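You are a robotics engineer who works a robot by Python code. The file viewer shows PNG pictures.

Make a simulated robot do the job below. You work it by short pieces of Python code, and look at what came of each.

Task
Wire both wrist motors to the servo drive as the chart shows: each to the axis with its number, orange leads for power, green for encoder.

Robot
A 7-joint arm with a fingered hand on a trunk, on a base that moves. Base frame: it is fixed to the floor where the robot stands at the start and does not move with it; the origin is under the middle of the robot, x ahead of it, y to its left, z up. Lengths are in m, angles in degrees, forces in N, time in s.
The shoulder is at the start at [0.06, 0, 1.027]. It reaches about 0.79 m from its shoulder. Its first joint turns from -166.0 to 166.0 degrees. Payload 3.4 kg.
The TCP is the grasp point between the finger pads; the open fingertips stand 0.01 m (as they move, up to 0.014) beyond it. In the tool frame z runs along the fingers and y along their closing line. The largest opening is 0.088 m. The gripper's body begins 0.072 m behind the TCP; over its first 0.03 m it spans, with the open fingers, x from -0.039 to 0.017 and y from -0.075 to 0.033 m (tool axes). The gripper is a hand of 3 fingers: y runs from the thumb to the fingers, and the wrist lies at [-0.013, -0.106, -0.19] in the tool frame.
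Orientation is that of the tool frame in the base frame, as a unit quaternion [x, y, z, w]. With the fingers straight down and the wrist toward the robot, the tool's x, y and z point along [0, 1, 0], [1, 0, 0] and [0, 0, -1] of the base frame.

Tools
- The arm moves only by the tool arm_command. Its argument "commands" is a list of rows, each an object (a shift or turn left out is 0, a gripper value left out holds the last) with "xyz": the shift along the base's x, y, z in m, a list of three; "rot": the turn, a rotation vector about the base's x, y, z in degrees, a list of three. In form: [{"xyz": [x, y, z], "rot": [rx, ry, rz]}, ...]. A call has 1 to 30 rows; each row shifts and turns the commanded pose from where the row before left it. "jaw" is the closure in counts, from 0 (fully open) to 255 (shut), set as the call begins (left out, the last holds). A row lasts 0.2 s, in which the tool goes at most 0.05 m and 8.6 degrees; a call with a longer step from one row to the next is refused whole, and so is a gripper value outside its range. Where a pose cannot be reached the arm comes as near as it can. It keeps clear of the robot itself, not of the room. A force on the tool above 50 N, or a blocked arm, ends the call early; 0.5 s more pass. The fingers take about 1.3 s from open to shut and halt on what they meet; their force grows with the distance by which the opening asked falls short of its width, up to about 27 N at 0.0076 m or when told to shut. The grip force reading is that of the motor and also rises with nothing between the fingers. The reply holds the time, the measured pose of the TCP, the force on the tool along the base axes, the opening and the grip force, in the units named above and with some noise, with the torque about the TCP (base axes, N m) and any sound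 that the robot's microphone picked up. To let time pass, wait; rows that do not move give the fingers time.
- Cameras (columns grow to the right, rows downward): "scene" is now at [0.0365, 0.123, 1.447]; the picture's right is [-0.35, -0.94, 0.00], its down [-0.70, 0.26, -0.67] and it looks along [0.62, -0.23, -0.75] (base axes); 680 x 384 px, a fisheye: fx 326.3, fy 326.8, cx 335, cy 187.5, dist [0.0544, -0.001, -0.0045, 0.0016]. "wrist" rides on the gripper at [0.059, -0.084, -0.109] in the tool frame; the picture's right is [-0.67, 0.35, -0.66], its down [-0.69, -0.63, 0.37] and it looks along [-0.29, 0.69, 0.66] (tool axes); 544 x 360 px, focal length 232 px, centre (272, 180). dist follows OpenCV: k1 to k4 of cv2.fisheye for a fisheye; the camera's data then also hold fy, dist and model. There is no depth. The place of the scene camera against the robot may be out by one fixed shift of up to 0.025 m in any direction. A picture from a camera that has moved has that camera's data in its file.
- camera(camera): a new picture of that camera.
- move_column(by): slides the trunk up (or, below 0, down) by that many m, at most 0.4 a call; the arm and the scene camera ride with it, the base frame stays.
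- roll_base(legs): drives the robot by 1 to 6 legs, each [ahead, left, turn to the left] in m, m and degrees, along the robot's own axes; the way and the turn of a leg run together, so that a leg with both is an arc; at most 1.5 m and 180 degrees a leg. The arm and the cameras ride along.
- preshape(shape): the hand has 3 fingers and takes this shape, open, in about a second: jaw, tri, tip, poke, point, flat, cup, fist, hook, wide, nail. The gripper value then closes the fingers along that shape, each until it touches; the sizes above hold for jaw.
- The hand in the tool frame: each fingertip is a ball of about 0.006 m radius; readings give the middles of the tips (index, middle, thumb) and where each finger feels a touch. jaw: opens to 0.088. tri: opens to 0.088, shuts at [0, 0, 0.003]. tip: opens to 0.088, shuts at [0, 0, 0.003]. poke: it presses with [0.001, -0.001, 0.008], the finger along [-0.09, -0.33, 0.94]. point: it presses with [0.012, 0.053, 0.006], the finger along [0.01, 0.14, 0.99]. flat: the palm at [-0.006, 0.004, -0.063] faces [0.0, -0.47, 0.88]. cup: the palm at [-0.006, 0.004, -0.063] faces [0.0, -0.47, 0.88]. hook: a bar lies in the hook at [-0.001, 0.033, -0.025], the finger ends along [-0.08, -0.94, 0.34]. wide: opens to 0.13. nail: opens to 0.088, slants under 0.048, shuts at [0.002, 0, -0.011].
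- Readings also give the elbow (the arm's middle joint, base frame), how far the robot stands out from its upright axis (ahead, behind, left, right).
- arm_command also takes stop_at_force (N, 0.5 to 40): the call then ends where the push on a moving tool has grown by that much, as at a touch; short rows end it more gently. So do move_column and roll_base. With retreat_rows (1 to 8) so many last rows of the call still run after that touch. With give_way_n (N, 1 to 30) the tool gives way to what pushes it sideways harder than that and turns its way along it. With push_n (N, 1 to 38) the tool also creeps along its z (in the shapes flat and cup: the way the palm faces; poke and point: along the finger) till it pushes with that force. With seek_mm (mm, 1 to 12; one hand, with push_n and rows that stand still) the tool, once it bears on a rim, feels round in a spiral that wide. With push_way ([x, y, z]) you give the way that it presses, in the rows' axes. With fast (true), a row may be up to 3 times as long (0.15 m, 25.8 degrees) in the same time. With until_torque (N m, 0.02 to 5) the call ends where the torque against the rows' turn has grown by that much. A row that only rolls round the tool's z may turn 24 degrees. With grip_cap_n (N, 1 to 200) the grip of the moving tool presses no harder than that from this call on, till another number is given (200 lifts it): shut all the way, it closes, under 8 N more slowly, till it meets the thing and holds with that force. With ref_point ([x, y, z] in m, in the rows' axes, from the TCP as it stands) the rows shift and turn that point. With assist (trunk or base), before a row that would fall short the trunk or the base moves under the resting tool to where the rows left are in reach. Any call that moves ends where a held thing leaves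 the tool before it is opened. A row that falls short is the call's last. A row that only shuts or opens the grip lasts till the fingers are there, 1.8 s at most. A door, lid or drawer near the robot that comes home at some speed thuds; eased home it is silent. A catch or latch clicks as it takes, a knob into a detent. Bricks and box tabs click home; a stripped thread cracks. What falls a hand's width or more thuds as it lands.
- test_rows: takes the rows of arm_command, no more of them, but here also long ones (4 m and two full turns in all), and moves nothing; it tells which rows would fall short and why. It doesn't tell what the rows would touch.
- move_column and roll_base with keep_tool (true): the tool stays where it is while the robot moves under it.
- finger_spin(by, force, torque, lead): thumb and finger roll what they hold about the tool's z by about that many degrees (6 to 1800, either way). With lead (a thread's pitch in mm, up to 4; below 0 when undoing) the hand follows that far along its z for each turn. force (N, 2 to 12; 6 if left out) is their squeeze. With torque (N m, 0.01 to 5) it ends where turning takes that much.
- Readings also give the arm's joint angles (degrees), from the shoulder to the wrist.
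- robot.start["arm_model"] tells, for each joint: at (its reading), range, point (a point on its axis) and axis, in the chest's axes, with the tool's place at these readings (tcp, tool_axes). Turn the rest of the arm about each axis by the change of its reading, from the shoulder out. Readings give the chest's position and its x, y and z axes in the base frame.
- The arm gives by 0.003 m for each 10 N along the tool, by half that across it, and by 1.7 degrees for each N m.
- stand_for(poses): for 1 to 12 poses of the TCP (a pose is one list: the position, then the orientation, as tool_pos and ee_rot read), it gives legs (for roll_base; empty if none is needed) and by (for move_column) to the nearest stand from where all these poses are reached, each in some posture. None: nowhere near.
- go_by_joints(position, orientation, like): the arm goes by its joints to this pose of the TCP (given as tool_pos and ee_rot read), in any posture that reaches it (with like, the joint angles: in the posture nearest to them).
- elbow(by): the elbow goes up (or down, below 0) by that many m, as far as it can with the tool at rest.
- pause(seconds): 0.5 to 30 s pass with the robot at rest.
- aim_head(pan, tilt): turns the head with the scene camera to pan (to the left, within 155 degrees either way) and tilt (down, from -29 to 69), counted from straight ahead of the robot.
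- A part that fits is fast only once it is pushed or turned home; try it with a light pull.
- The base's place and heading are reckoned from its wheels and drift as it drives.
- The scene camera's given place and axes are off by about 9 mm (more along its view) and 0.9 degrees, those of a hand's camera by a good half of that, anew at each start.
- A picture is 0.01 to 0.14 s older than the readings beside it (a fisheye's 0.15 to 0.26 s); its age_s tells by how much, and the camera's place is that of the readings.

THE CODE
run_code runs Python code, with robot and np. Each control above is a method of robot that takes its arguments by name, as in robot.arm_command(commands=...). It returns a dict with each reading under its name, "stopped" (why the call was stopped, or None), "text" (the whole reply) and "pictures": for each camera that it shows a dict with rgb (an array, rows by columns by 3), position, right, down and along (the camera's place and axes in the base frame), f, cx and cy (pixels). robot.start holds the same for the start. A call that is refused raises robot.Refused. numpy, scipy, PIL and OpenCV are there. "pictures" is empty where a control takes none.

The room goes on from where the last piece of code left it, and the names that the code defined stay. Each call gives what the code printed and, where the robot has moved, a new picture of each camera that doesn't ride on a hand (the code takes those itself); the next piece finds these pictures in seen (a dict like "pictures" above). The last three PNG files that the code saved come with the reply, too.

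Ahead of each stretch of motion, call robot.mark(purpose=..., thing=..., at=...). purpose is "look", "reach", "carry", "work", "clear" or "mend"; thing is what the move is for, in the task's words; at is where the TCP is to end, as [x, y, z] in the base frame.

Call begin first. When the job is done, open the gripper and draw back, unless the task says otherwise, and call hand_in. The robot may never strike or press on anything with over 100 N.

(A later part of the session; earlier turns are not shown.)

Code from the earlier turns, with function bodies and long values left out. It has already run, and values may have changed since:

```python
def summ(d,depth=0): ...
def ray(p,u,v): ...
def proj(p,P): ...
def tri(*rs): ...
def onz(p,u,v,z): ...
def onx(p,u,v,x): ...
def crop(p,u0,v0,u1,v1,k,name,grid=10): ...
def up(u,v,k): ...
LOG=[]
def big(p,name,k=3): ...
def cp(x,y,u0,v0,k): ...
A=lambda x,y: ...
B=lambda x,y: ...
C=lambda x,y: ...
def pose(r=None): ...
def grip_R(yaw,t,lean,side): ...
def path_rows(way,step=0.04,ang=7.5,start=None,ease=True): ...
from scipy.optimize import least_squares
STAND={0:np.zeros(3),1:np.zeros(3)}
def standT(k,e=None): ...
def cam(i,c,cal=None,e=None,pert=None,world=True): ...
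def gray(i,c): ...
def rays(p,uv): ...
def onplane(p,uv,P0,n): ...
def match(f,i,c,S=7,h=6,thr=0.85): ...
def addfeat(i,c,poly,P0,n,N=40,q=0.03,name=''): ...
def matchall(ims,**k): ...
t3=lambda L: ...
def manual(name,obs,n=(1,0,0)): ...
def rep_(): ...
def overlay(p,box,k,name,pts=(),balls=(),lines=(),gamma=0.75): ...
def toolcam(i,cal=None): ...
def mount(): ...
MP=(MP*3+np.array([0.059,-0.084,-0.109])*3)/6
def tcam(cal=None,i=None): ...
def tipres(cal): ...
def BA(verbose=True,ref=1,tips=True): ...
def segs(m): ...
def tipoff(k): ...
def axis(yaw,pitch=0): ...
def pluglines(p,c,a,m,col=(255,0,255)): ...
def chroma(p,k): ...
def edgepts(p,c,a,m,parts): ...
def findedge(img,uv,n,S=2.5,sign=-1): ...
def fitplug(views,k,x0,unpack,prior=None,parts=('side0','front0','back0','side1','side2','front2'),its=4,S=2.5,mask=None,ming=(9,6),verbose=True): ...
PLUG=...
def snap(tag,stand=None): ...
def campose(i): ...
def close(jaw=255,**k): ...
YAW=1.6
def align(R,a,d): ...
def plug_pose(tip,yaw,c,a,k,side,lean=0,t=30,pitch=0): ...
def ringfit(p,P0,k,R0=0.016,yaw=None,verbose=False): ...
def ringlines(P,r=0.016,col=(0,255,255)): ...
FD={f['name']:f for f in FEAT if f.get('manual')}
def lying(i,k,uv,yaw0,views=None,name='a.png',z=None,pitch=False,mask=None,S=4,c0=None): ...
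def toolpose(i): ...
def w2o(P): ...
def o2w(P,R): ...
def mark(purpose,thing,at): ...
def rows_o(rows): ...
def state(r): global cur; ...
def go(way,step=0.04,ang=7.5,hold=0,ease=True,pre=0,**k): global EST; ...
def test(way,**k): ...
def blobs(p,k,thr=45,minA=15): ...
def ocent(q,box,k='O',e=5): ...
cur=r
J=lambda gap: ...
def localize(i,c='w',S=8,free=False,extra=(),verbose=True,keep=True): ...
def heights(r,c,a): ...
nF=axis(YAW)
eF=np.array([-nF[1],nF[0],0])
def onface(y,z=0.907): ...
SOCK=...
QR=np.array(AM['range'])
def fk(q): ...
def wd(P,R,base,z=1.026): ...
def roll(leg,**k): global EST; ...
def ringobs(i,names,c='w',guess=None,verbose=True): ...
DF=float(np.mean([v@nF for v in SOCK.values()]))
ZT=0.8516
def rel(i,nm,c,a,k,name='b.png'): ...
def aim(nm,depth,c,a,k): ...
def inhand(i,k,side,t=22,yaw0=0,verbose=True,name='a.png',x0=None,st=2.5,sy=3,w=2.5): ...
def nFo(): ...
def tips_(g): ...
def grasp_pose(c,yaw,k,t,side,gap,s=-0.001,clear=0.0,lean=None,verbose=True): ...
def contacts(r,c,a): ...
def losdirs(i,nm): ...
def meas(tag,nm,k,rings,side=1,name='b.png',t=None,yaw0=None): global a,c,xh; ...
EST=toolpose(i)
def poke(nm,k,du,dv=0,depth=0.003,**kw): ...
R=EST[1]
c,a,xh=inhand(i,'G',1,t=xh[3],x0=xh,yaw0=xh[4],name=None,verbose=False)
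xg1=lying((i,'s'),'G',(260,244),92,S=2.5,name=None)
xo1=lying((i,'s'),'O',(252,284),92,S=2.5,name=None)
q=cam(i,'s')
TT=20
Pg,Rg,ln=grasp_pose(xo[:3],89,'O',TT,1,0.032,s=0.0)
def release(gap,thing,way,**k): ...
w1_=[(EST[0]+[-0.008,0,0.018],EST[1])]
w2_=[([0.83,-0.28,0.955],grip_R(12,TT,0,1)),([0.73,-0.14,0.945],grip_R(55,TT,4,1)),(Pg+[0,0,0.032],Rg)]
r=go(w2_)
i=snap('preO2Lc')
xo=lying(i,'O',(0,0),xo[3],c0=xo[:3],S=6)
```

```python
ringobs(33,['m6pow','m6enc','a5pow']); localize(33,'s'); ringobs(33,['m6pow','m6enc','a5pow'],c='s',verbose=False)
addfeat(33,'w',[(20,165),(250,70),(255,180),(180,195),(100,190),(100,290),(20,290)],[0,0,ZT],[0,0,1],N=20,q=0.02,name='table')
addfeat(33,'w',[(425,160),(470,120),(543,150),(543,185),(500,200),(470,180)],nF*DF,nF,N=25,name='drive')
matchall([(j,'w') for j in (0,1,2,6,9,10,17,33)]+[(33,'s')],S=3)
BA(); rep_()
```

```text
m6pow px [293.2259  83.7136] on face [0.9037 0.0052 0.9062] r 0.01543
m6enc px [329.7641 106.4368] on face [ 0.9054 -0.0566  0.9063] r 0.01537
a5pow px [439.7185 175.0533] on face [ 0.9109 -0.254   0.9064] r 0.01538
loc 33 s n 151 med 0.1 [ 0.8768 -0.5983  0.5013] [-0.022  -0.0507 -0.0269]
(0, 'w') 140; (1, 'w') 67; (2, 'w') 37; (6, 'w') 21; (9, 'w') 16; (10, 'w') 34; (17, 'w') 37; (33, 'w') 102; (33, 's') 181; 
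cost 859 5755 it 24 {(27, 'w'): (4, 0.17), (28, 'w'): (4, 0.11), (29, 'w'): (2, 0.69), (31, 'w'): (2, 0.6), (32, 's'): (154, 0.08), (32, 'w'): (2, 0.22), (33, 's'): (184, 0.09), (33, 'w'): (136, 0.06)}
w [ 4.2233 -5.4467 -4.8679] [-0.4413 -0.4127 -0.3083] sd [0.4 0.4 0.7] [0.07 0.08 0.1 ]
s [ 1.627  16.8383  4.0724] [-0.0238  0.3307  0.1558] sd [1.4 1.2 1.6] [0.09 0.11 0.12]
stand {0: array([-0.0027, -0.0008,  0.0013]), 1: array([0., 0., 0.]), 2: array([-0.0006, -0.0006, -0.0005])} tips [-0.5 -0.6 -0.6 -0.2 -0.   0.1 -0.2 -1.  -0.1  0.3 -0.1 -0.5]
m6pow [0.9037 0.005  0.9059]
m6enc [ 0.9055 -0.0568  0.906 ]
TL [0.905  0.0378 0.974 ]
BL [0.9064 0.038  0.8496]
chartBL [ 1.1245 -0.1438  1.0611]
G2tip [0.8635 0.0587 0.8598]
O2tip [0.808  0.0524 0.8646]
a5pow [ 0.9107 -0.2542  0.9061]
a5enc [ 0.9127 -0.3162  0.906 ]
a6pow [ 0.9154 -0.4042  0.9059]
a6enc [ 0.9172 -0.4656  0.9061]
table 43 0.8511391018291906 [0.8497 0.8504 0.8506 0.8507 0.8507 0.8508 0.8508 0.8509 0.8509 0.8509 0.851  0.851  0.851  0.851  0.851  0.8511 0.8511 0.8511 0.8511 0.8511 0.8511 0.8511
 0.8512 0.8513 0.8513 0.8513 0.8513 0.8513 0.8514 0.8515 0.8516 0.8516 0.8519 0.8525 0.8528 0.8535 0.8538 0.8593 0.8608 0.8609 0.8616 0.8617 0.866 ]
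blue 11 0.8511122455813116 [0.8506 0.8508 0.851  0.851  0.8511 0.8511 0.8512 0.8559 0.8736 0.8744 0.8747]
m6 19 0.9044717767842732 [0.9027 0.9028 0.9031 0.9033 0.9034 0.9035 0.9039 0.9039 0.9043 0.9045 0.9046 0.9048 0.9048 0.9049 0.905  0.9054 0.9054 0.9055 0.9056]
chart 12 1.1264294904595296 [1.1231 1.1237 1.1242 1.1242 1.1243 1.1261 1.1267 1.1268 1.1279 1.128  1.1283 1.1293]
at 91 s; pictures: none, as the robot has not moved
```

```python
for nm in SOCK: SOCK[nm]=FD[nm]['P'].copy()
DF=float(np.mean([v@nF for v in SOCK.values()])); ZT=0.8512
for nm in SOCK: SOCK[nm]+=nF*(DF-SOCK[nm]@nF); SOCK[nm][2]=0.9061
EST=toolpose(33); xo=lying(33,'O',(0,0),xo[3],c0=xo[:3],S=3,name=None)
Pg,Rg,ln=grasp_pose(xo[:3]+[0.021,-0.001,0],85,'O',TT,1,0.0335,s=0.0)
wg=[(Pg+[-0.0205,0.001,0.012],Rg),(Pg+[-0.012,0,0.009],Rg),(Pg+[-0.001,0,0.007],Rg),(Pg+[0,0,-0.0015],Rg)]
c0,a0=np.array([-0.001,-0.0015,0.001]),np.array([np.cos(np.radians(TT)),0,np.sin(np.radians(TT))])
Pp,Rp=plug_pose(SOCK['a5pow']-nF*0.012,YAW,c0,a0,'O',1,lean=-6,t=TT)
wc=[(Pg+[0.004,-0.003,0.02],Rg),([0.72,-0.10,0.925],grip_R(55,TT,3,1)),([0.81,-0.215,0.92],grip_R(12,TT,-3,1)),(Pp,Rp)]
test(wg,step=0.008); test(wg+wc+[(Pp+nF*0.03,Rp)])
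```

```text
n 55 rms 0.46 sd [0.0003 0.0001 0.0004 0.3574 0.2881]
lying O [ 0.6574 -0.0412  0.8624 87.7716 -0.0094]
lean 6.8 tip heights [13.7356  8.9974  7.4   ] P [ 0.6785 -0.0424  0.8634]
8 every row is in reach
16 every row is in reach
at 91 s; pictures: scene
```

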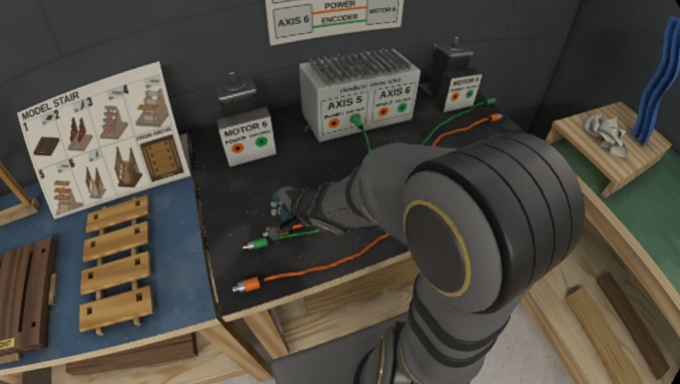

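```python
wg[-1]=(Pg+[0,0,-0.0003],Rg)
mark('reach','rear orange lead, left plug',Pg)
r=go(wg,step=0.006,stop_at_force=7)
i=snap('atO2Lc'); localize(i); print(toolpose(i)[0],Pg)
xo=lying(i,'O',(0,0),85,c0=[0.671,-0.042,0.8622],S=7)
```

```text
{'stopped': "stopped in row 10: the force on the tool changed by as much as was asked; the commanded pose now lies on the row's line, as far along as the tool got", 'clock': 94.3, 'tool_pos': [0.6781, -0.0406, 0.866], 'ft_force': [-1.2, 1.2, 3.1], 'wrist_torque': [0.02, 0.07, -0.01], 'finger_gap': 0.0318, 'grasp_force': 0.2, 'joint angles': [-144.4, -12.6, -137.3, 140.4, -6.6, -15.8, 20.7]}
   ['fingertips: [[0.0053, 0.0218, 0.0027], [-0.0085, 0.0223, 0.0021], [0.0006, -0.0229, 0.0031]]', "stopped in row 10: the force on the tool changed by as much as was asked; the commanded pose now lies on the row's line, as far along as the tool got"]
snap 34 atO2Lc
loc 34 w n 87 med 0.1 [-0.1846  0.0546  0.8295] [ 0.0247 -0.0476 -0.0237]
[ 0.6786 -0.0422  0.8668] [ 0.6785 -0.0424  0.8634]
n 56 rms 0.47 sd [0.0003 0.0001 0.0003 0.3448 0.2817]
lying O [ 0.6733 -0.0419  0.8617 84.2001 -0.0475]
at 94 s; pictures: scene, a.png
```

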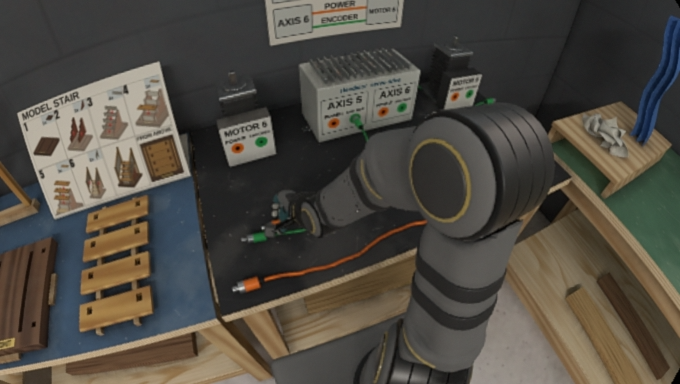

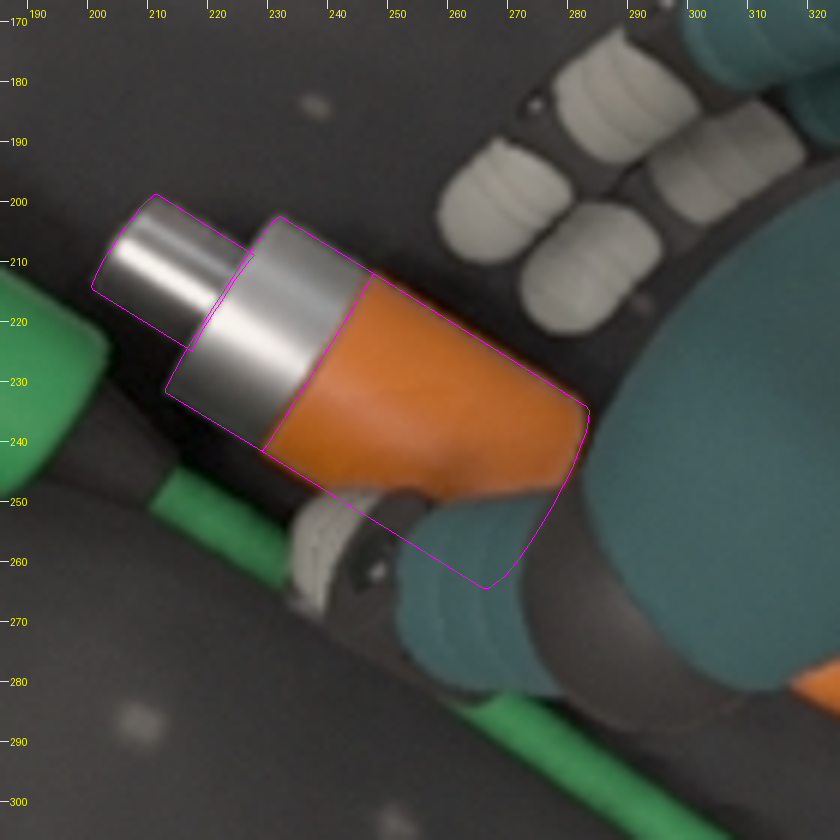

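```python
EST=toolpose(34)
th=EST[0]+EST[1].apply([0.0003,-0.023,0.003]); R2=grip_R(84.5,TT,0.6,1); P2=th-R2.apply([0.0003,-0.023,0.003])+[0,0,-0.0005]
print((P2+R2.apply(tips_(0.0335)))[:,2]-ZT)
mark('reach','rear orange lead, left plug',P2)
r=go([(P2,R2)],step=0.003,ang=3.2,ease=False)
r=robot.arm_command(commands=[dict(xyz=[0,0,0])]*4,jaw=255,grip_cap_n=12); state(r)
i=snap('gripO2Lc'); c,a,xh=inhand(i,'O',1,t=TT,yaw0=0); heights(cur,c,a); contacts(cur,c,a)
```

```text
[0.012  0.0071 0.0105]
{'stopped': None, 'clock': 95.3, 'tool_pos': [0.6778, -0.0421, 0.8634], 'ft_force': [0.7, -0.1, 4.7], 'wrist_torque': [-0.01, 0.11, 0.0], 'finger_gap': 0.032, 'grasp_force': 0.0, 'joint angles': [-143.3, -13.6, -136.1, 137.3, -6.0, -8.5, 21.8]}
   ['fingertips: [[0.0053, 0.0218, 0.0027], [-0.0085, 0.0223, 0.0021], [0.0002, -0.0208, 0.0031]]']
{'stopped': None, 'clock': 97.2, 'tool_pos': [0.6775, -0.042, 0.8632], 'ft_force': [-1.8, -1.0, 4.6], 'wrist_torque': [0.01, 0.08, -0.03], 'finger_gap': 0.0154, 'grasp_force': 11.8, 'joint angles': [-143.3, -13.7, -136.1, 137.3, -6.1, -8.4, 21.8]}
   ['mean force: [-1.34, -0.54, 4.65]', 'fingertips: [[0.0056, 0.0099, 0.0033], [-0.0105, 0.0092, 0.003], [-0.0004, -0.0192, 0.0021]]', 'touch: [[0.0049, 0.0063, 0.0025], [-0.0087, 0.006, 0.0015], [-0.0004, -0.0146, 0.0017]]']
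snap 35 gripO2Lc
n 54 rms 0.5 sd [0.0001 0.0002 0.0004 0.6235 0.4196]
in hand [-0.0011 -0.0048  0.0026 19.361   1.2304] tip [ 0.0351 -0.004   0.0153]
tips above axis (mm) [ 1.6 -3.5  0.7] along [ 6.9 -8.4  0.2]
contacts above axis (mm) [ 2.1 -1.5  1.1] along [ 5.9 -7.3  0.1] side [-11.  -10.9   9.8]
at 97 s; pictures: scene, a.png
```

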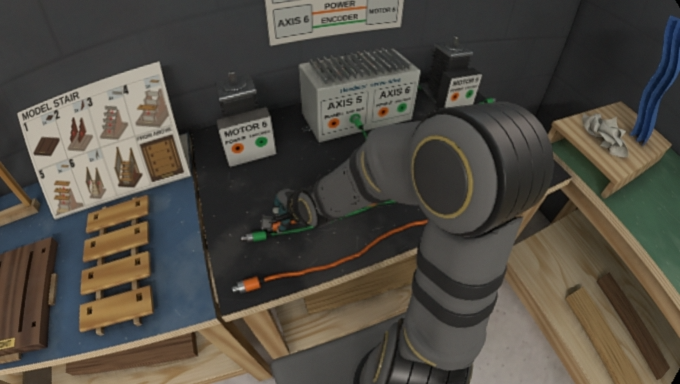

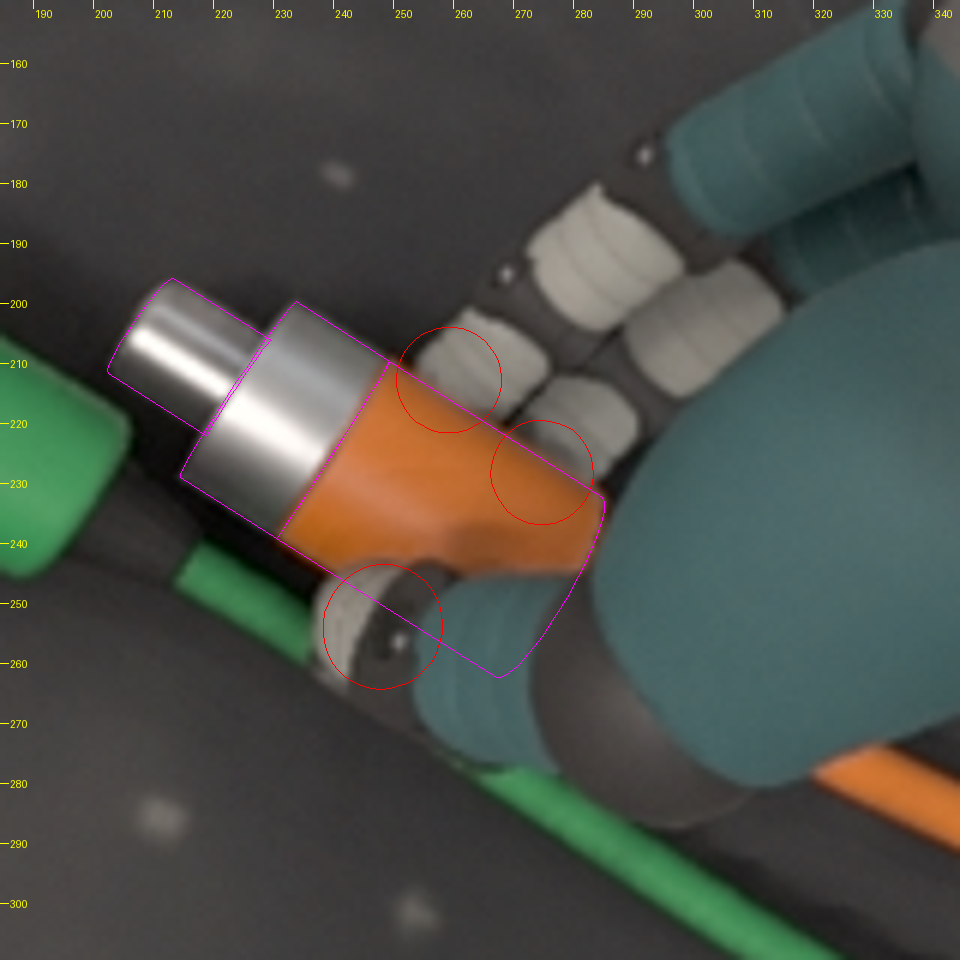

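```python
Pp,Rp=plug_pose(SOCK['a5pow']-nF*0.007+[0,0.0007,0.0015],YAW,c,a,'O',1,lean=-6,t=TT)
wc=[(EST[0]+[0.003,-0.002,0.02],EST[1]),([0.725,-0.10,0.925],grip_R(55,TT,0,1)),([0.80,-0.21,0.922],grip_R(14,TT,-4,1)),(Pp-nF*0.02+[0,0.002,0.001],Rp),(Pp,Rp)]
test(wc+[(Pp+nF*0.026,Rp)],step=0.03)
mark('carry','rear orange lead, left plug to AXIS 5 power',Pp)
r=go(wc,step=0.03,hold=1)
i=meas('nearA5P','a5pow','O',['a5pow','a6pow']); contacts(cur,c,a); big(LOG[i]['w'],'w.png',2)
```

```text
15 every row is in reach
{'stopped': None, 'clock': 102.9, 'tool_pos': [0.8654, -0.259, 0.9077], 'ft_force': [0.4, 0.1, -0.9], 'wrist_torque': [-0.05, 0.0, 0.04], 'finger_gap': 0.0151, 'grasp_force': 12.1, 'joint angles': [-140.4, -62.0, -115.0, 71.5, 88.2, -76.0, -54.7]}
   ['fingertips: [[0.0061, 0.0102, 0.0034], [-0.0105, 0.0092, 0.003], [-0.0004, -0.0192, 0.0021]]', 'touch: [[0.0062, 0.0062, 0.0028], [-0.0088, 0.0061, 0.002], [-0.0001, -0.0154, 0.0018]]']
snap 36 nearA5P
tips above axis (mm) [ 1.2 -4.1  0.2] along [ 6.7 -9.   0.7]
tip - socket (in, left, up) mm [-6.9  2.4  0.7] axis yaw,pitch [ 2.3 -0.4]
   u,v mm 1.7 -1.8 xh [-0.0009 -0.0048  0.0021 19.9783 -1.0839]
contacts above axis (mm) [ 1.8 -2.6  0.6] along [ 6.7 -7.7  0.8] side [-11.1 -10.7  10.6]
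at 103 s; pictures: scene, b.png, w.png
```

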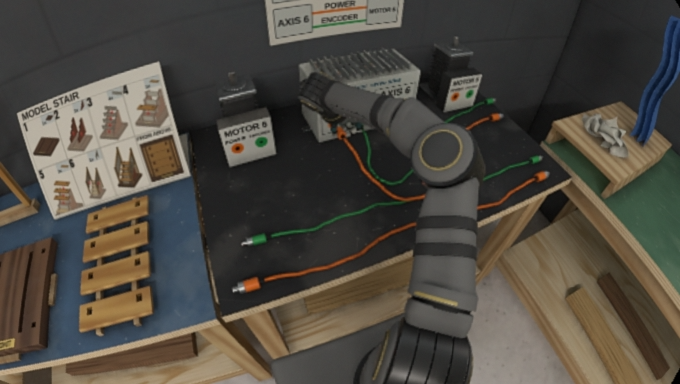

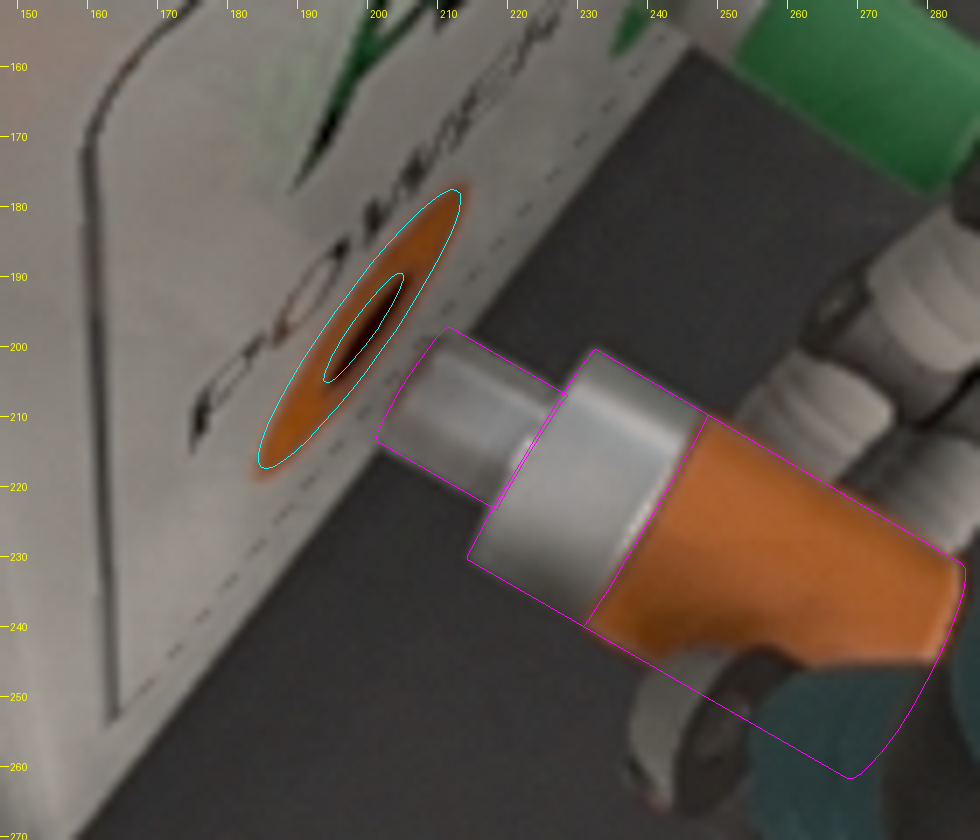

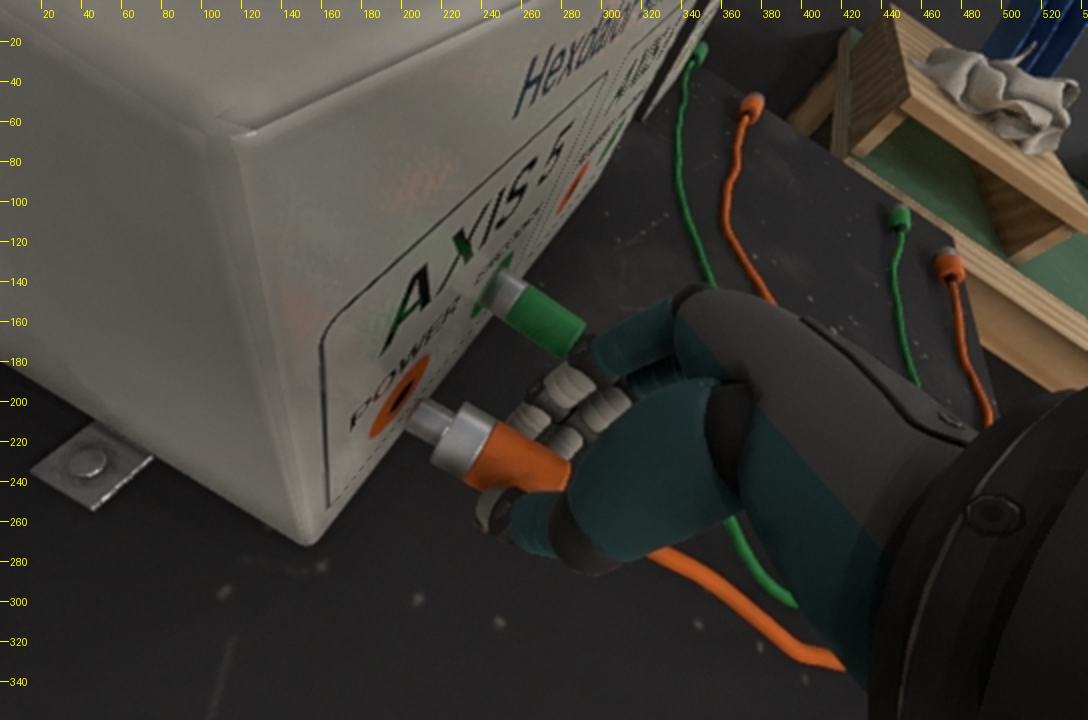

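```python
EST=toolpose(i); u,v=losdirs(i,'a5pow')
mark('work','rear orange lead, plug into AXIS 5 power',aim('a5pow',0.0125,c,a,'O')[0])
r=poke('a5pow','O',0.0013)
i=meas('poke','a5pow','O',['a6pow'])
```

```text
{'stopped': None, 'clock': 104.2, 'tool_pos': [0.8756, -0.2601, 0.9083], 'ft_force': [-1.4, 0.0, -0.6], 'wrist_torque': [-0.01, 0.0, -0.03], 'finger_gap': 0.0149, 'grasp_force': 11.5, 'joint angles': [-143.2, -63.5, -115.8, 67.2, 87.7, -77.5, -53.9]}
   ['mean force: [-0.91, -0.51, -0.42]', 'fingertips: [[0.0061, 0.0102, 0.0034], [-0.0105, 0.0092, 0.003], [-0.0004, -0.0192, 0.0021]]', 'touch: [[0.0056, 0.0054, 0.0031], [-0.009, 0.0063, 0.0018], [-0.0006, -0.0154, 0.0021]]']
snap 37 poke
tips above axis (mm) [ 1.5 -4.   0.4] along [ 7.  -8.6  1. ]
tip - socket (in, left, up) mm [ 1.3 -0.1  0.3] axis yaw,pitch [-0.4 -0.7]
   u,v mm 0.2 0.2 xh [-0.0012 -0.0047  0.0022 20.775  -0.8868]
at 104 s; pictures: scene, b.png
```

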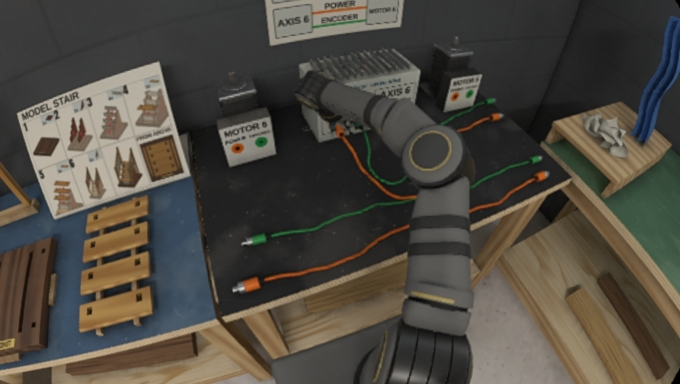

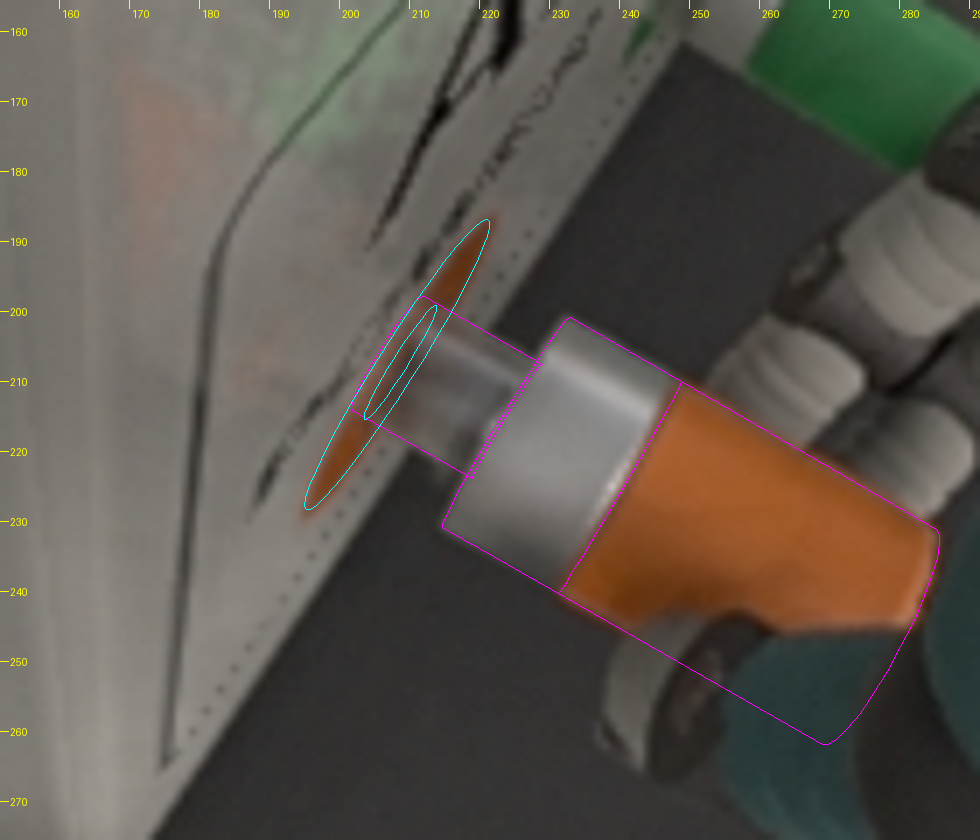

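```python
def fin(r): 
    Rz,_=standT(LOG[-1]['stand']); f=Rz@np.array(r.get('mean force',r['ft_force'])); return -f@nF,f@eF,f[2]
R=EST[1]
r=go([(EST[0]+nF*0.004,R)],step=0.002,ease=False,hold=2,jaw=255,grip_cap_n=16); print(fin(r))
if fin(r)[0]<5.5:
    r=go([(EST[0]+nF*0.013,R)],step=0.0025,ease=False,hold=2,jaw=255,grip_cap_n=25); print(fin(r))
i=snap('home'); localize(i,verbose=False)
def seated(i,nm,k,name='b.png'):
    q=cam(i,'w'); u_,v_=proj(q,SOCK[nm])[0].astype(int)
    overlay(q,(u_-50,v_-50,u_+80,v_+70),7,name,lines=pluglines(q,SOCK[nm]-nF*(tipoff(k)-0.0125),nF,PLUG[k]))
seated(i,'a5pow','O')
```

```text
{'stopped': None, 'clock': 105.1, 'tool_pos': [0.8778, -0.26, 0.9091], 'ft_force': [-3.4, -1.6, -0.7], 'wrist_torque': [0.01, 0.02, -0.03], 'finger_gap': 0.0127, 'grasp_force': 16.3, 'joint angles': [-144.2, -64.2, -116.0, 65.5, 87.6, -77.7, -54.6]}
   ['mean force: [-3.67, -1.69, -0.34]', 'fingertips: [[0.0079, 0.0081, 0.0027], [-0.0096, 0.0104, 0.0031], [-0.0009, -0.0193, 0.0034]]', 'touch: [[0.0074, 0.0067, 0.0031], [-0.0098, 0.0062, 0.0026], [-0.0007, -0.0148, 0.0031]]']
(np.float64(3.7165475889585315), np.float64(-1.585015463333569), np.float64(-0.34))
{'stopped': None, 'clock': 107.0, 'tool_pos': [0.8886, -0.2594, 0.9083], 'ft_force': [-15.0, -1.1, -2.8], 'wrist_torque': [-0.04, 0.03, -0.02], 'finger_gap': 0.0115, 'grasp_force': 23.9, 'joint angles': [-147.1, -66.2, -116.4, 59.7, 87.3, -78.2, -57.2]}
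   ['mean force: [-14.37, -0.58, -2.02]', 'fingertips: [[0.0042, 0.0084, 0.0035], [-0.0108, 0.0103, 0.0026], [-0.0031, -0.0172, 0.0016]]', 'touch: [[0.003, 0.0056, 0.0033], [-0.0117, 0.0077, 0.0032], [-0.0028, -0.0149, 0.0023]]', 'heard: snap']
(np.float64(14.380679151906657), np.float64(-0.1713684040809497), np.float64(-2.02))
snap 38 home
at 107 s; pictures: scene, b.png
```

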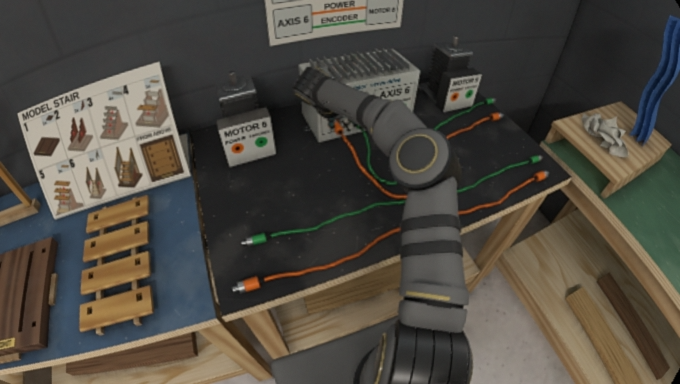

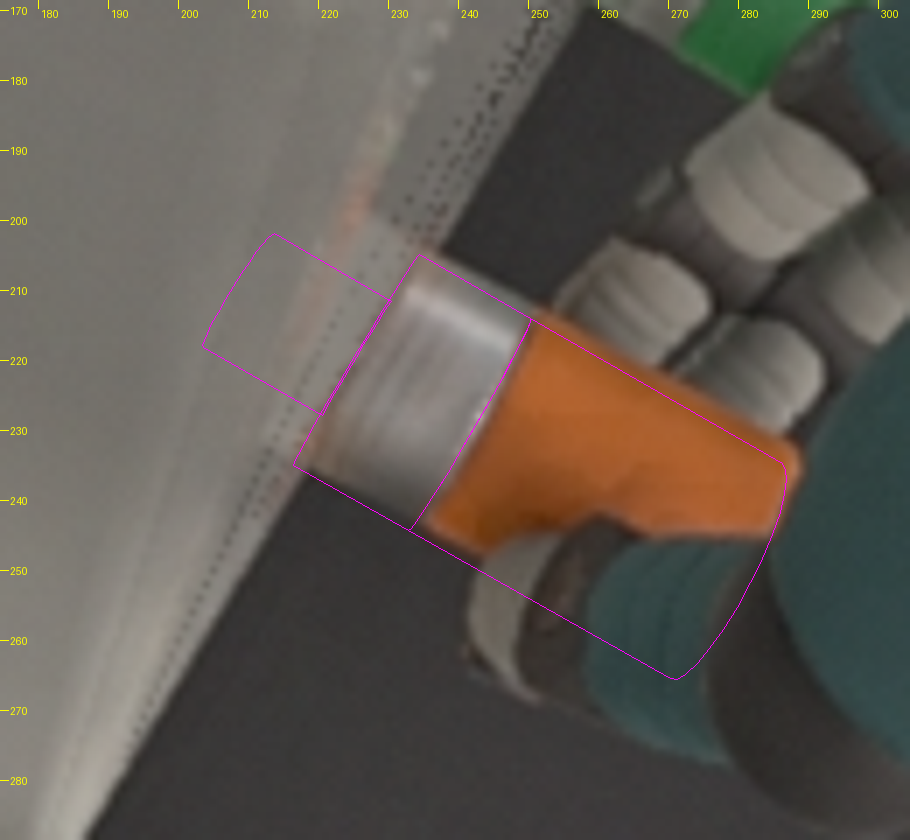

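```python
def pulltest(nm,k,d=0.011):
    mark('work','light pull at '+nm,EST[0]-nF*d)
    r=go([(EST[0]-nF*d,EST[1])],step=0.003,ease=False,hold=2,jaw=255,grip_cap_n=18); print('force in,left,up',np.round(fin(r),1))
    i=snap('pull'); localize(i,verbose=False); seated(i,nm,k); return i
i=pulltest('a5pow','O',0.0115); localize(i,'s')
xg1=lying((i,'s'),'G',(259,238),85,S=3,name='a.png')
Pg,Rg,ln=grasp_pose(xg1[:3],xg1[3],'G',TT,1,0.028,s=0.0)
w1_=[(EST[0]+[-0.008,0,0.018],EST[1])]
w2_=[([0.825,-0.22,0.955],grip_R(14,TT,0,1)),([0.73,-0.09,0.945],grip_R(55,TT,4,1)),(Pg+[0,0,0.028],Rg)]
Pp,Rp=plug_pose(SOCK['m6enc']-nF*0.007,YAW,c0,a0,'G',1,lean=0,t=TT)
wc=[(Pg+[0.003,-0.002,0.02],Rg),([0.73,-0.03,0.92],grip_R(50,TT,3,1)),([0.82,-0.055,0.912],grip_R(10,TT,0,1)),(Pp,Rp)]
test(w1_+w2_+[(Pg,Rg)]); test(w1_+w2_+[(Pg,Rg)]+wc+[(Pp+nF*0.026,Rp)],step=0.049,ang=8.4)
```

```text
{'stopped': None, 'clock': 108.6, 'tool_pos': [0.8828, -0.2576, 0.909], 'ft_force': [5.2, -0.7, -0.7], 'wrist_torque': [-0.06, -0.02, 0.02], 'finger_gap': 0.0115, 'grasp_force': 17.6, 'joint angles': [-144.8, -64.8, -115.7, 64.3, 87.0, -77.7, -55.0]}
   ['mean force: [4.01, -1.37, -0.78]', 'fingertips: [[0.0078, 0.0095, 0.0033], [-0.0089, 0.0096, 0.0028], [0.0023, -0.0189, 0.0021]]', 'touch: [[0.0085, 0.0062, 0.004], [-0.0087, 0.0057, 0.0025], [0.002, -0.0143, 0.0032]]']
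force in,left,up [-4.  -1.5 -0.8]
snap 39 pull
loc 39 s n 157 med 0.09 [-0.0356  0.4163  0.456 ] [ 0.029  -0.0127  0.0138]
n 60 rms 0.6 sd [0.0004 0.0002 0.0005 0.9886 0.2947]
lying G [ 0.6529  0.0073  0.8602 90.6533 -0.0611]
lean 7.7 tip heights [13.7275  9.0158  7.4   ] P [0.653  0.0072 0.8634]
15 every row is in reach
25 would fall short: row 24, 25 (row 24: joint 1, 2 at its end (1 is at the shoulder); short by 0.01 m and 2.0 degrees; another posture of the arm reaches the last pose; with assist the robot looks for a place from which the rows are in reach)
at 109 s; pictures: scene, b.png, a.png
```

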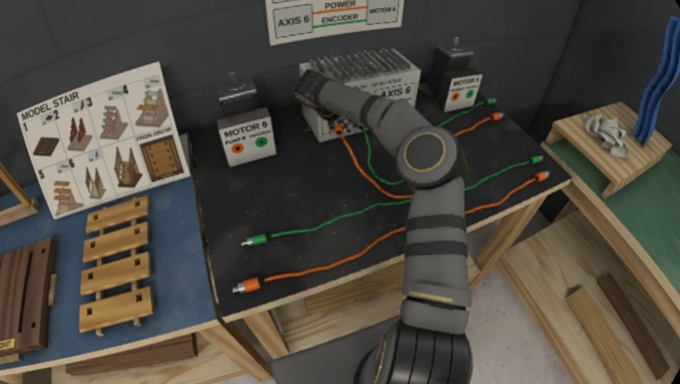

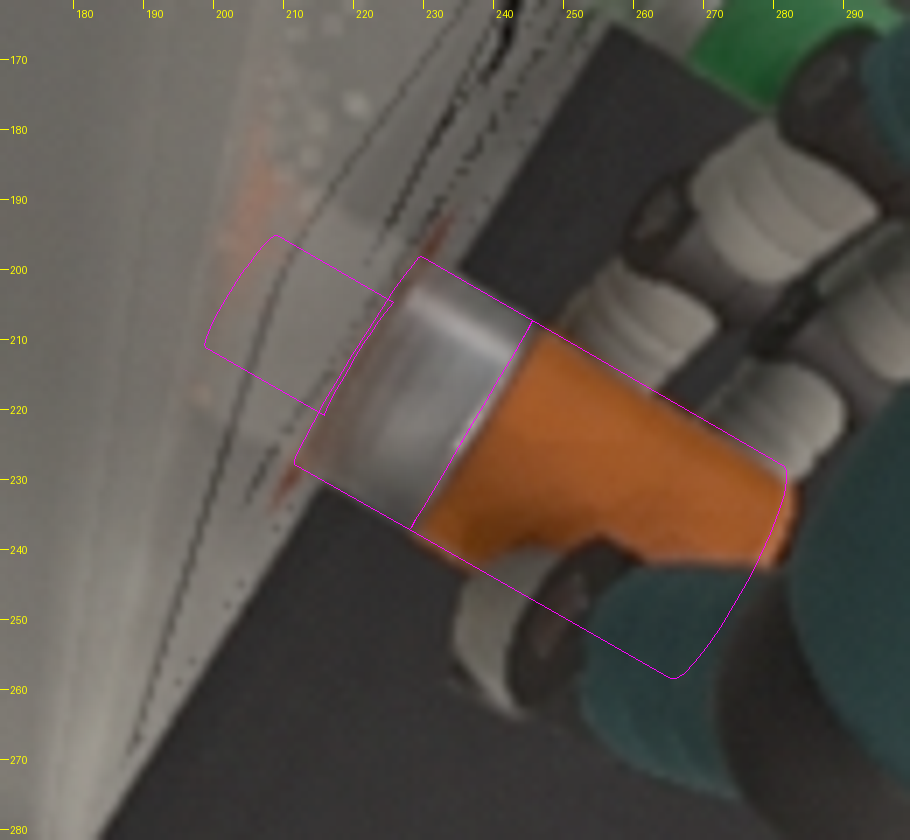

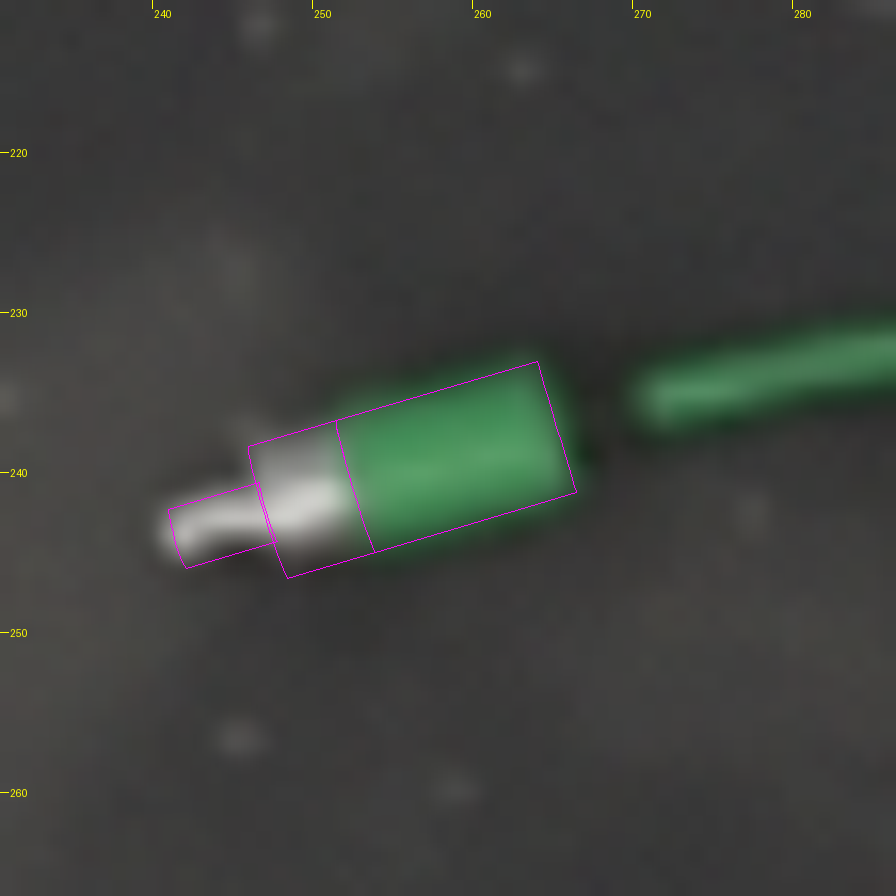

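```python
def tsim(way,shift,**k):
    test([(np.array(w[0])+s_,w[1]) for w,s_ in zip(way,shift)],**k)
PgO,RgO,_=grasp_pose(xo1[:3],xo1[3],'O',TT,1,0.032,s=0.0)
PpO,RpO=plug_pose(SOCK['m6pow']+nF*0.02,YAW,c0,a0,'O',1,lean=0,t=TT)
for db in ([0,0.30,0],[-0.01,0.33,0]):
    db=np.array(db)
    wa=w1_+[([0.76,-0.28,0.94],grip_R(40,TT,2,1))]
    wb=[(Pg+[0,0,0.028],Rg),(Pg,Rg),([0.73,-0.03,0.92],grip_R(50,TT,3,1)),(Pp+nF*0.026,Rp)]
    wd_=[(PgO,RgO),(PpO,RpO)]
    rows=[];s_=EST
    for w in [(np.array(w[0]),w[1]) for w in wa]+[(np.array(w[0])-db,w[1]) for w in wb+wd_]:
        rows.append(dict(xyz=(w[0]-s_[0]).tolist(),rot=(w[1]*s_[1].inv()).as_rotvec(degrees=True).tolist())); s_=w
    print(db,robot.test_rows(commands=rows)['text'].split('\n')[0])
```

```text
lean 6.8 tip heights [13.5581  8.8199  7.4   ] P [0.5551 0.0438 0.8633]
[0.  0.3 0. ] every row is in reach
[-0.01  0.33  0.  ] would fall short: row 3, 4 (row 3: joint 2, 7 at its end (1 is at the shoulder); short by 0.007 m and 3.0 degrees; another posture of the arm reaches the last pose; with assist the robot looks for a place from which the rows are in reach)
at 109 s; pictures: scene
```

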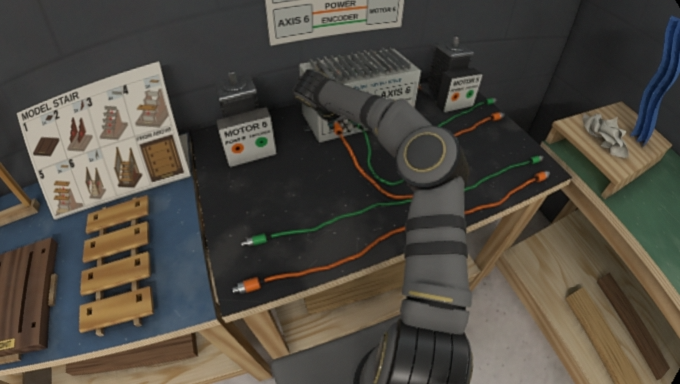

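```python
def ik(P,R,like,chest,w=1e-4):
    like=np.array(like,float)
    def res(q):
        p,r,_=fk(q); return np.r_[(p+chest-P)*100,(r*R.inv()).as_rotvec()*30,(q-like)*w*10]
    f=least_squares(res,np.clip(like,QR[:,0]+1,QR[:,1]-1),bounds=(QR[:,0],QR[:,1])); return f.x,np.abs(f.fun[:6]).max()
def jpath(q0,q1,chest,n=11):
    for s_ in np.linspace(0,1,n):
        q=q0+(q1-q0)*s_; p,r,pts=fk(q); print(round(s_,1),'tcp',(p+chest).round(3),'cam',(p+chest+r.apply(MP)).round(3),'wrist',(pts[5]+chest).round(3),'elbow',(pts[3]+chest).round(3))
ch=np.array(cur['chest position']); print(ch)
for db in (np.array([0,0,0]),np.array([0,0.3,0])):
    q0,e0=ik(np.array([0.76,-0.25,0.96])+db,grip_R(30,TT,2,1),[-140,-35,-116,100,70,-60,-30],ch+db)
    q1,e1=ik(Pg+[0,0,0.06],Rg,[0,15,0,120,40,10,-30],ch+db); print(q0.round(0),e0,q1.round(0),e1); jpath(q0,q1,ch+db)
```

```text
[ 0.2298 -0.1379  1.0263]
[-102.  -37.  -97.  115.   91.  -53.  -64.] 0.00018478596859328178 [  26.   -7.   41.  143.  128.   10. -103.] 0.0023617976236733895
0.0 tcp [ 0.76 -0.25  0.96] cam [ 0.731 -0.165  1.08 ] wrist [ 0.637 -0.192  1.13 ] elbow [ 0.358 -0.288  1.232]
0.1 tcp [ 0.758 -0.229  1.012] cam [ 0.708 -0.151  1.13 ] wrist [ 0.612 -0.189  1.169] elbow [ 0.323 -0.282  1.244]
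0.2 tcp [ 0.751 -0.204  1.056] cam [ 0.681 -0.131  1.167] wrist [ 0.587 -0.178  1.197] elbow [ 0.293 -0.267  1.256]
0.3 tcp [ 0.741 -0.174  1.085] cam [ 0.656 -0.104  1.187] wrist [ 0.565 -0.16   1.213] elbow [ 0.269 -0.246  1.265]
0.4 tcp [ 0.731 -0.141  1.096] cam [ 0.635 -0.075  1.19 ] wrist [ 0.55  -0.139  1.217] elbow [ 0.253 -0.221  1.273]
0.5 tcp [ 0.722 -0.108  1.089] cam [ 0.618 -0.046  1.178] wrist [ 0.541 -0.118  1.209] elbow [ 0.246 -0.194  1.279]
0.6 tcp [ 0.713 -0.078  1.066] cam [ 0.605 -0.022  1.154] wrist [ 0.536 -0.099  1.192] elbow [ 0.246 -0.169  1.284]
0.7 tcp [ 0.703 -0.052  1.033] cam [ 0.594 -0.004  1.123] wrist [ 0.535 -0.085  1.167] elbow [ 0.253 -0.147  1.286]
0.8 tcp [ 0.69  -0.03   0.994] cam [0.582 0.009 1.09 ] wrist [ 0.534 -0.077  1.138] elbow [ 0.265 -0.131  1.288]
0.9 tcp [ 0.673 -0.011  0.955] cam [0.569 0.018 1.059] wrist [ 0.531 -0.072  1.109] elbow [ 0.28  -0.12   1.288]
1.0 tcp [0.653 0.007 0.923] cam [0.553 0.024 1.034] wrist [ 0.526 -0.071  1.082] elbow [ 0.295 -0.116  1.288]
[-102.  -37.  -97.  115.   91.  -53.  -64.] 0.00018478613453831727 [ 32.  12. -14. 123.  71.  50. -91.] 0.0003484401885972501
0.0 tcp [0.76 0.05 0.96] cam [0.731 0.135 1.08 ] wrist [0.637 0.108 1.13 ] elbow [0.358 0.012 1.232]
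0.1 tcp [0.768 0.024 1.017] cam [0.716 0.112 1.126] wrist [0.617 0.081 1.163] elbow [0.322 0.023 1.247]
0.2 tcp [0.768 0.007 1.064] cam [0.697 0.099 1.157] wrist [0.597 0.063 1.186] elbow [0.294 0.042 1.26 ]
0.3 tcp [ 0.764 -0.002  1.095] cam [0.679 0.093 1.174] wrist [0.581 0.051 1.201] elbow [0.277 0.067 1.271]
0.4 tcp [ 0.759 -0.004  1.107] cam [0.664 0.09  1.174] wrist [0.571 0.042 1.206] elbow [0.271 0.093 1.279]
0.5 tcp [ 0.753 -0.004  1.1  ] cam [0.652 0.086 1.162] wrist [0.565 0.032 1.203] elbow [0.276 0.116 1.285]
0.6 tcp [ 0.745 -0.004  1.075] cam [0.639 0.079 1.139] wrist [0.562 0.019 1.19 ] elbow [0.288 0.134 1.288]
0.7 tcp [ 0.732 -0.005  1.037] cam [0.624 0.067 1.112] wrist [0.559 0.001 1.17 ] elbow [0.307 0.142 1.288]
0.8 tcp [ 0.711 -0.005  0.995] cam [0.605 0.053 1.082] wrist [ 0.554 -0.022  1.144] elbow [0.327 0.141 1.286]
0.9 tcp [ 0.684 -0.002  0.955] cam [0.581 0.038 1.055] wrist [ 0.543 -0.046  1.114] elbow [0.346 0.13  1.281]
1.0 tcp [0.653 0.007 0.923] cam [0.553 0.024 1.034] wrist [ 0.526 -0.071  1.082] elbow [0.359 0.11  1.275]
at 109 s; pictures: none, as the robot has not moved
```

```python
r=release(0.032,'rear orange lead at AXIS 5 power',w1_+[([0.82,-0.25,0.95],grip_R(10,TT,0,1)),([0.76,-0.25,0.96],grip_R(30,TT,2,1))],step=0.025)
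mark('reach','front green lead, left plug',Pg)
i=roll([-0.005,0.30,0])
localize(i,'s',free=True,S=10); localize(i,free=True,S=10)
print(STAND)
big(LOG[i]['w'],'w.png',2)
```

```text
{'stopped': None, 'clock': 112.2, 'tool_pos': [0.7598, -0.2478, 0.9593], 'ft_force': [0.1, -0.1, 0.7], 'wrist_torque': [0.02, -0.01, 0.02], 'finger_gap': 0.0327, 'grasp_force': 0.0, 'joint angles': [-102.0, -43.1, -93.8, 115.0, 86.6, -57.5, -64.0]}
   ['fingertips: [[0.0057, 0.0223, 0.0028], [-0.0096, 0.0219, 0.0024], [0.0011, -0.0228, 0.002]]']
{'stopped': None, 'clock': 114.3, 'tool_pos': [0.7526, 0.0488, 0.9585], 'ft_force': [-0.9, -0.2, -0.3], 'wrist_torque': [0.0, 0.01, 0.03], 'finger_gap': 0.0327, 'grasp_force': 0.2, 'joint angles': [-102.0, -43.2, -93.8, 114.9, 86.7, -57.6, -64.1]}
   ['fingertips: [[0.0057, 0.0223, 0.0028], [-0.0096, 0.0219, 0.0024], [0.0011, -0.0228, 0.002]]']
base [ 0.2277 -0.1417  0.6   ] [0.2193 0.1614 0.1   ]
snap 40 stand3
loc 40 s n 128 med 0.16 [-6.9657  1.2995 -1.5359] [ 0.0395  0.2719 -0.0037]
loc 40 w n 55 med 0.25 [-0.2535 -1.4995  1.2719] [-0.2759  0.2786 -0.0206]
{0: array([-0.0027, -0.0008,  0.0013]), 1: array([0., 0., 0.]), 2: array([-0.0006, -0.0006, -0.0005]), 3: array([-0.0005, -0.0006, -0.0005])}
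at 114 s; pictures: scene, w.png
```

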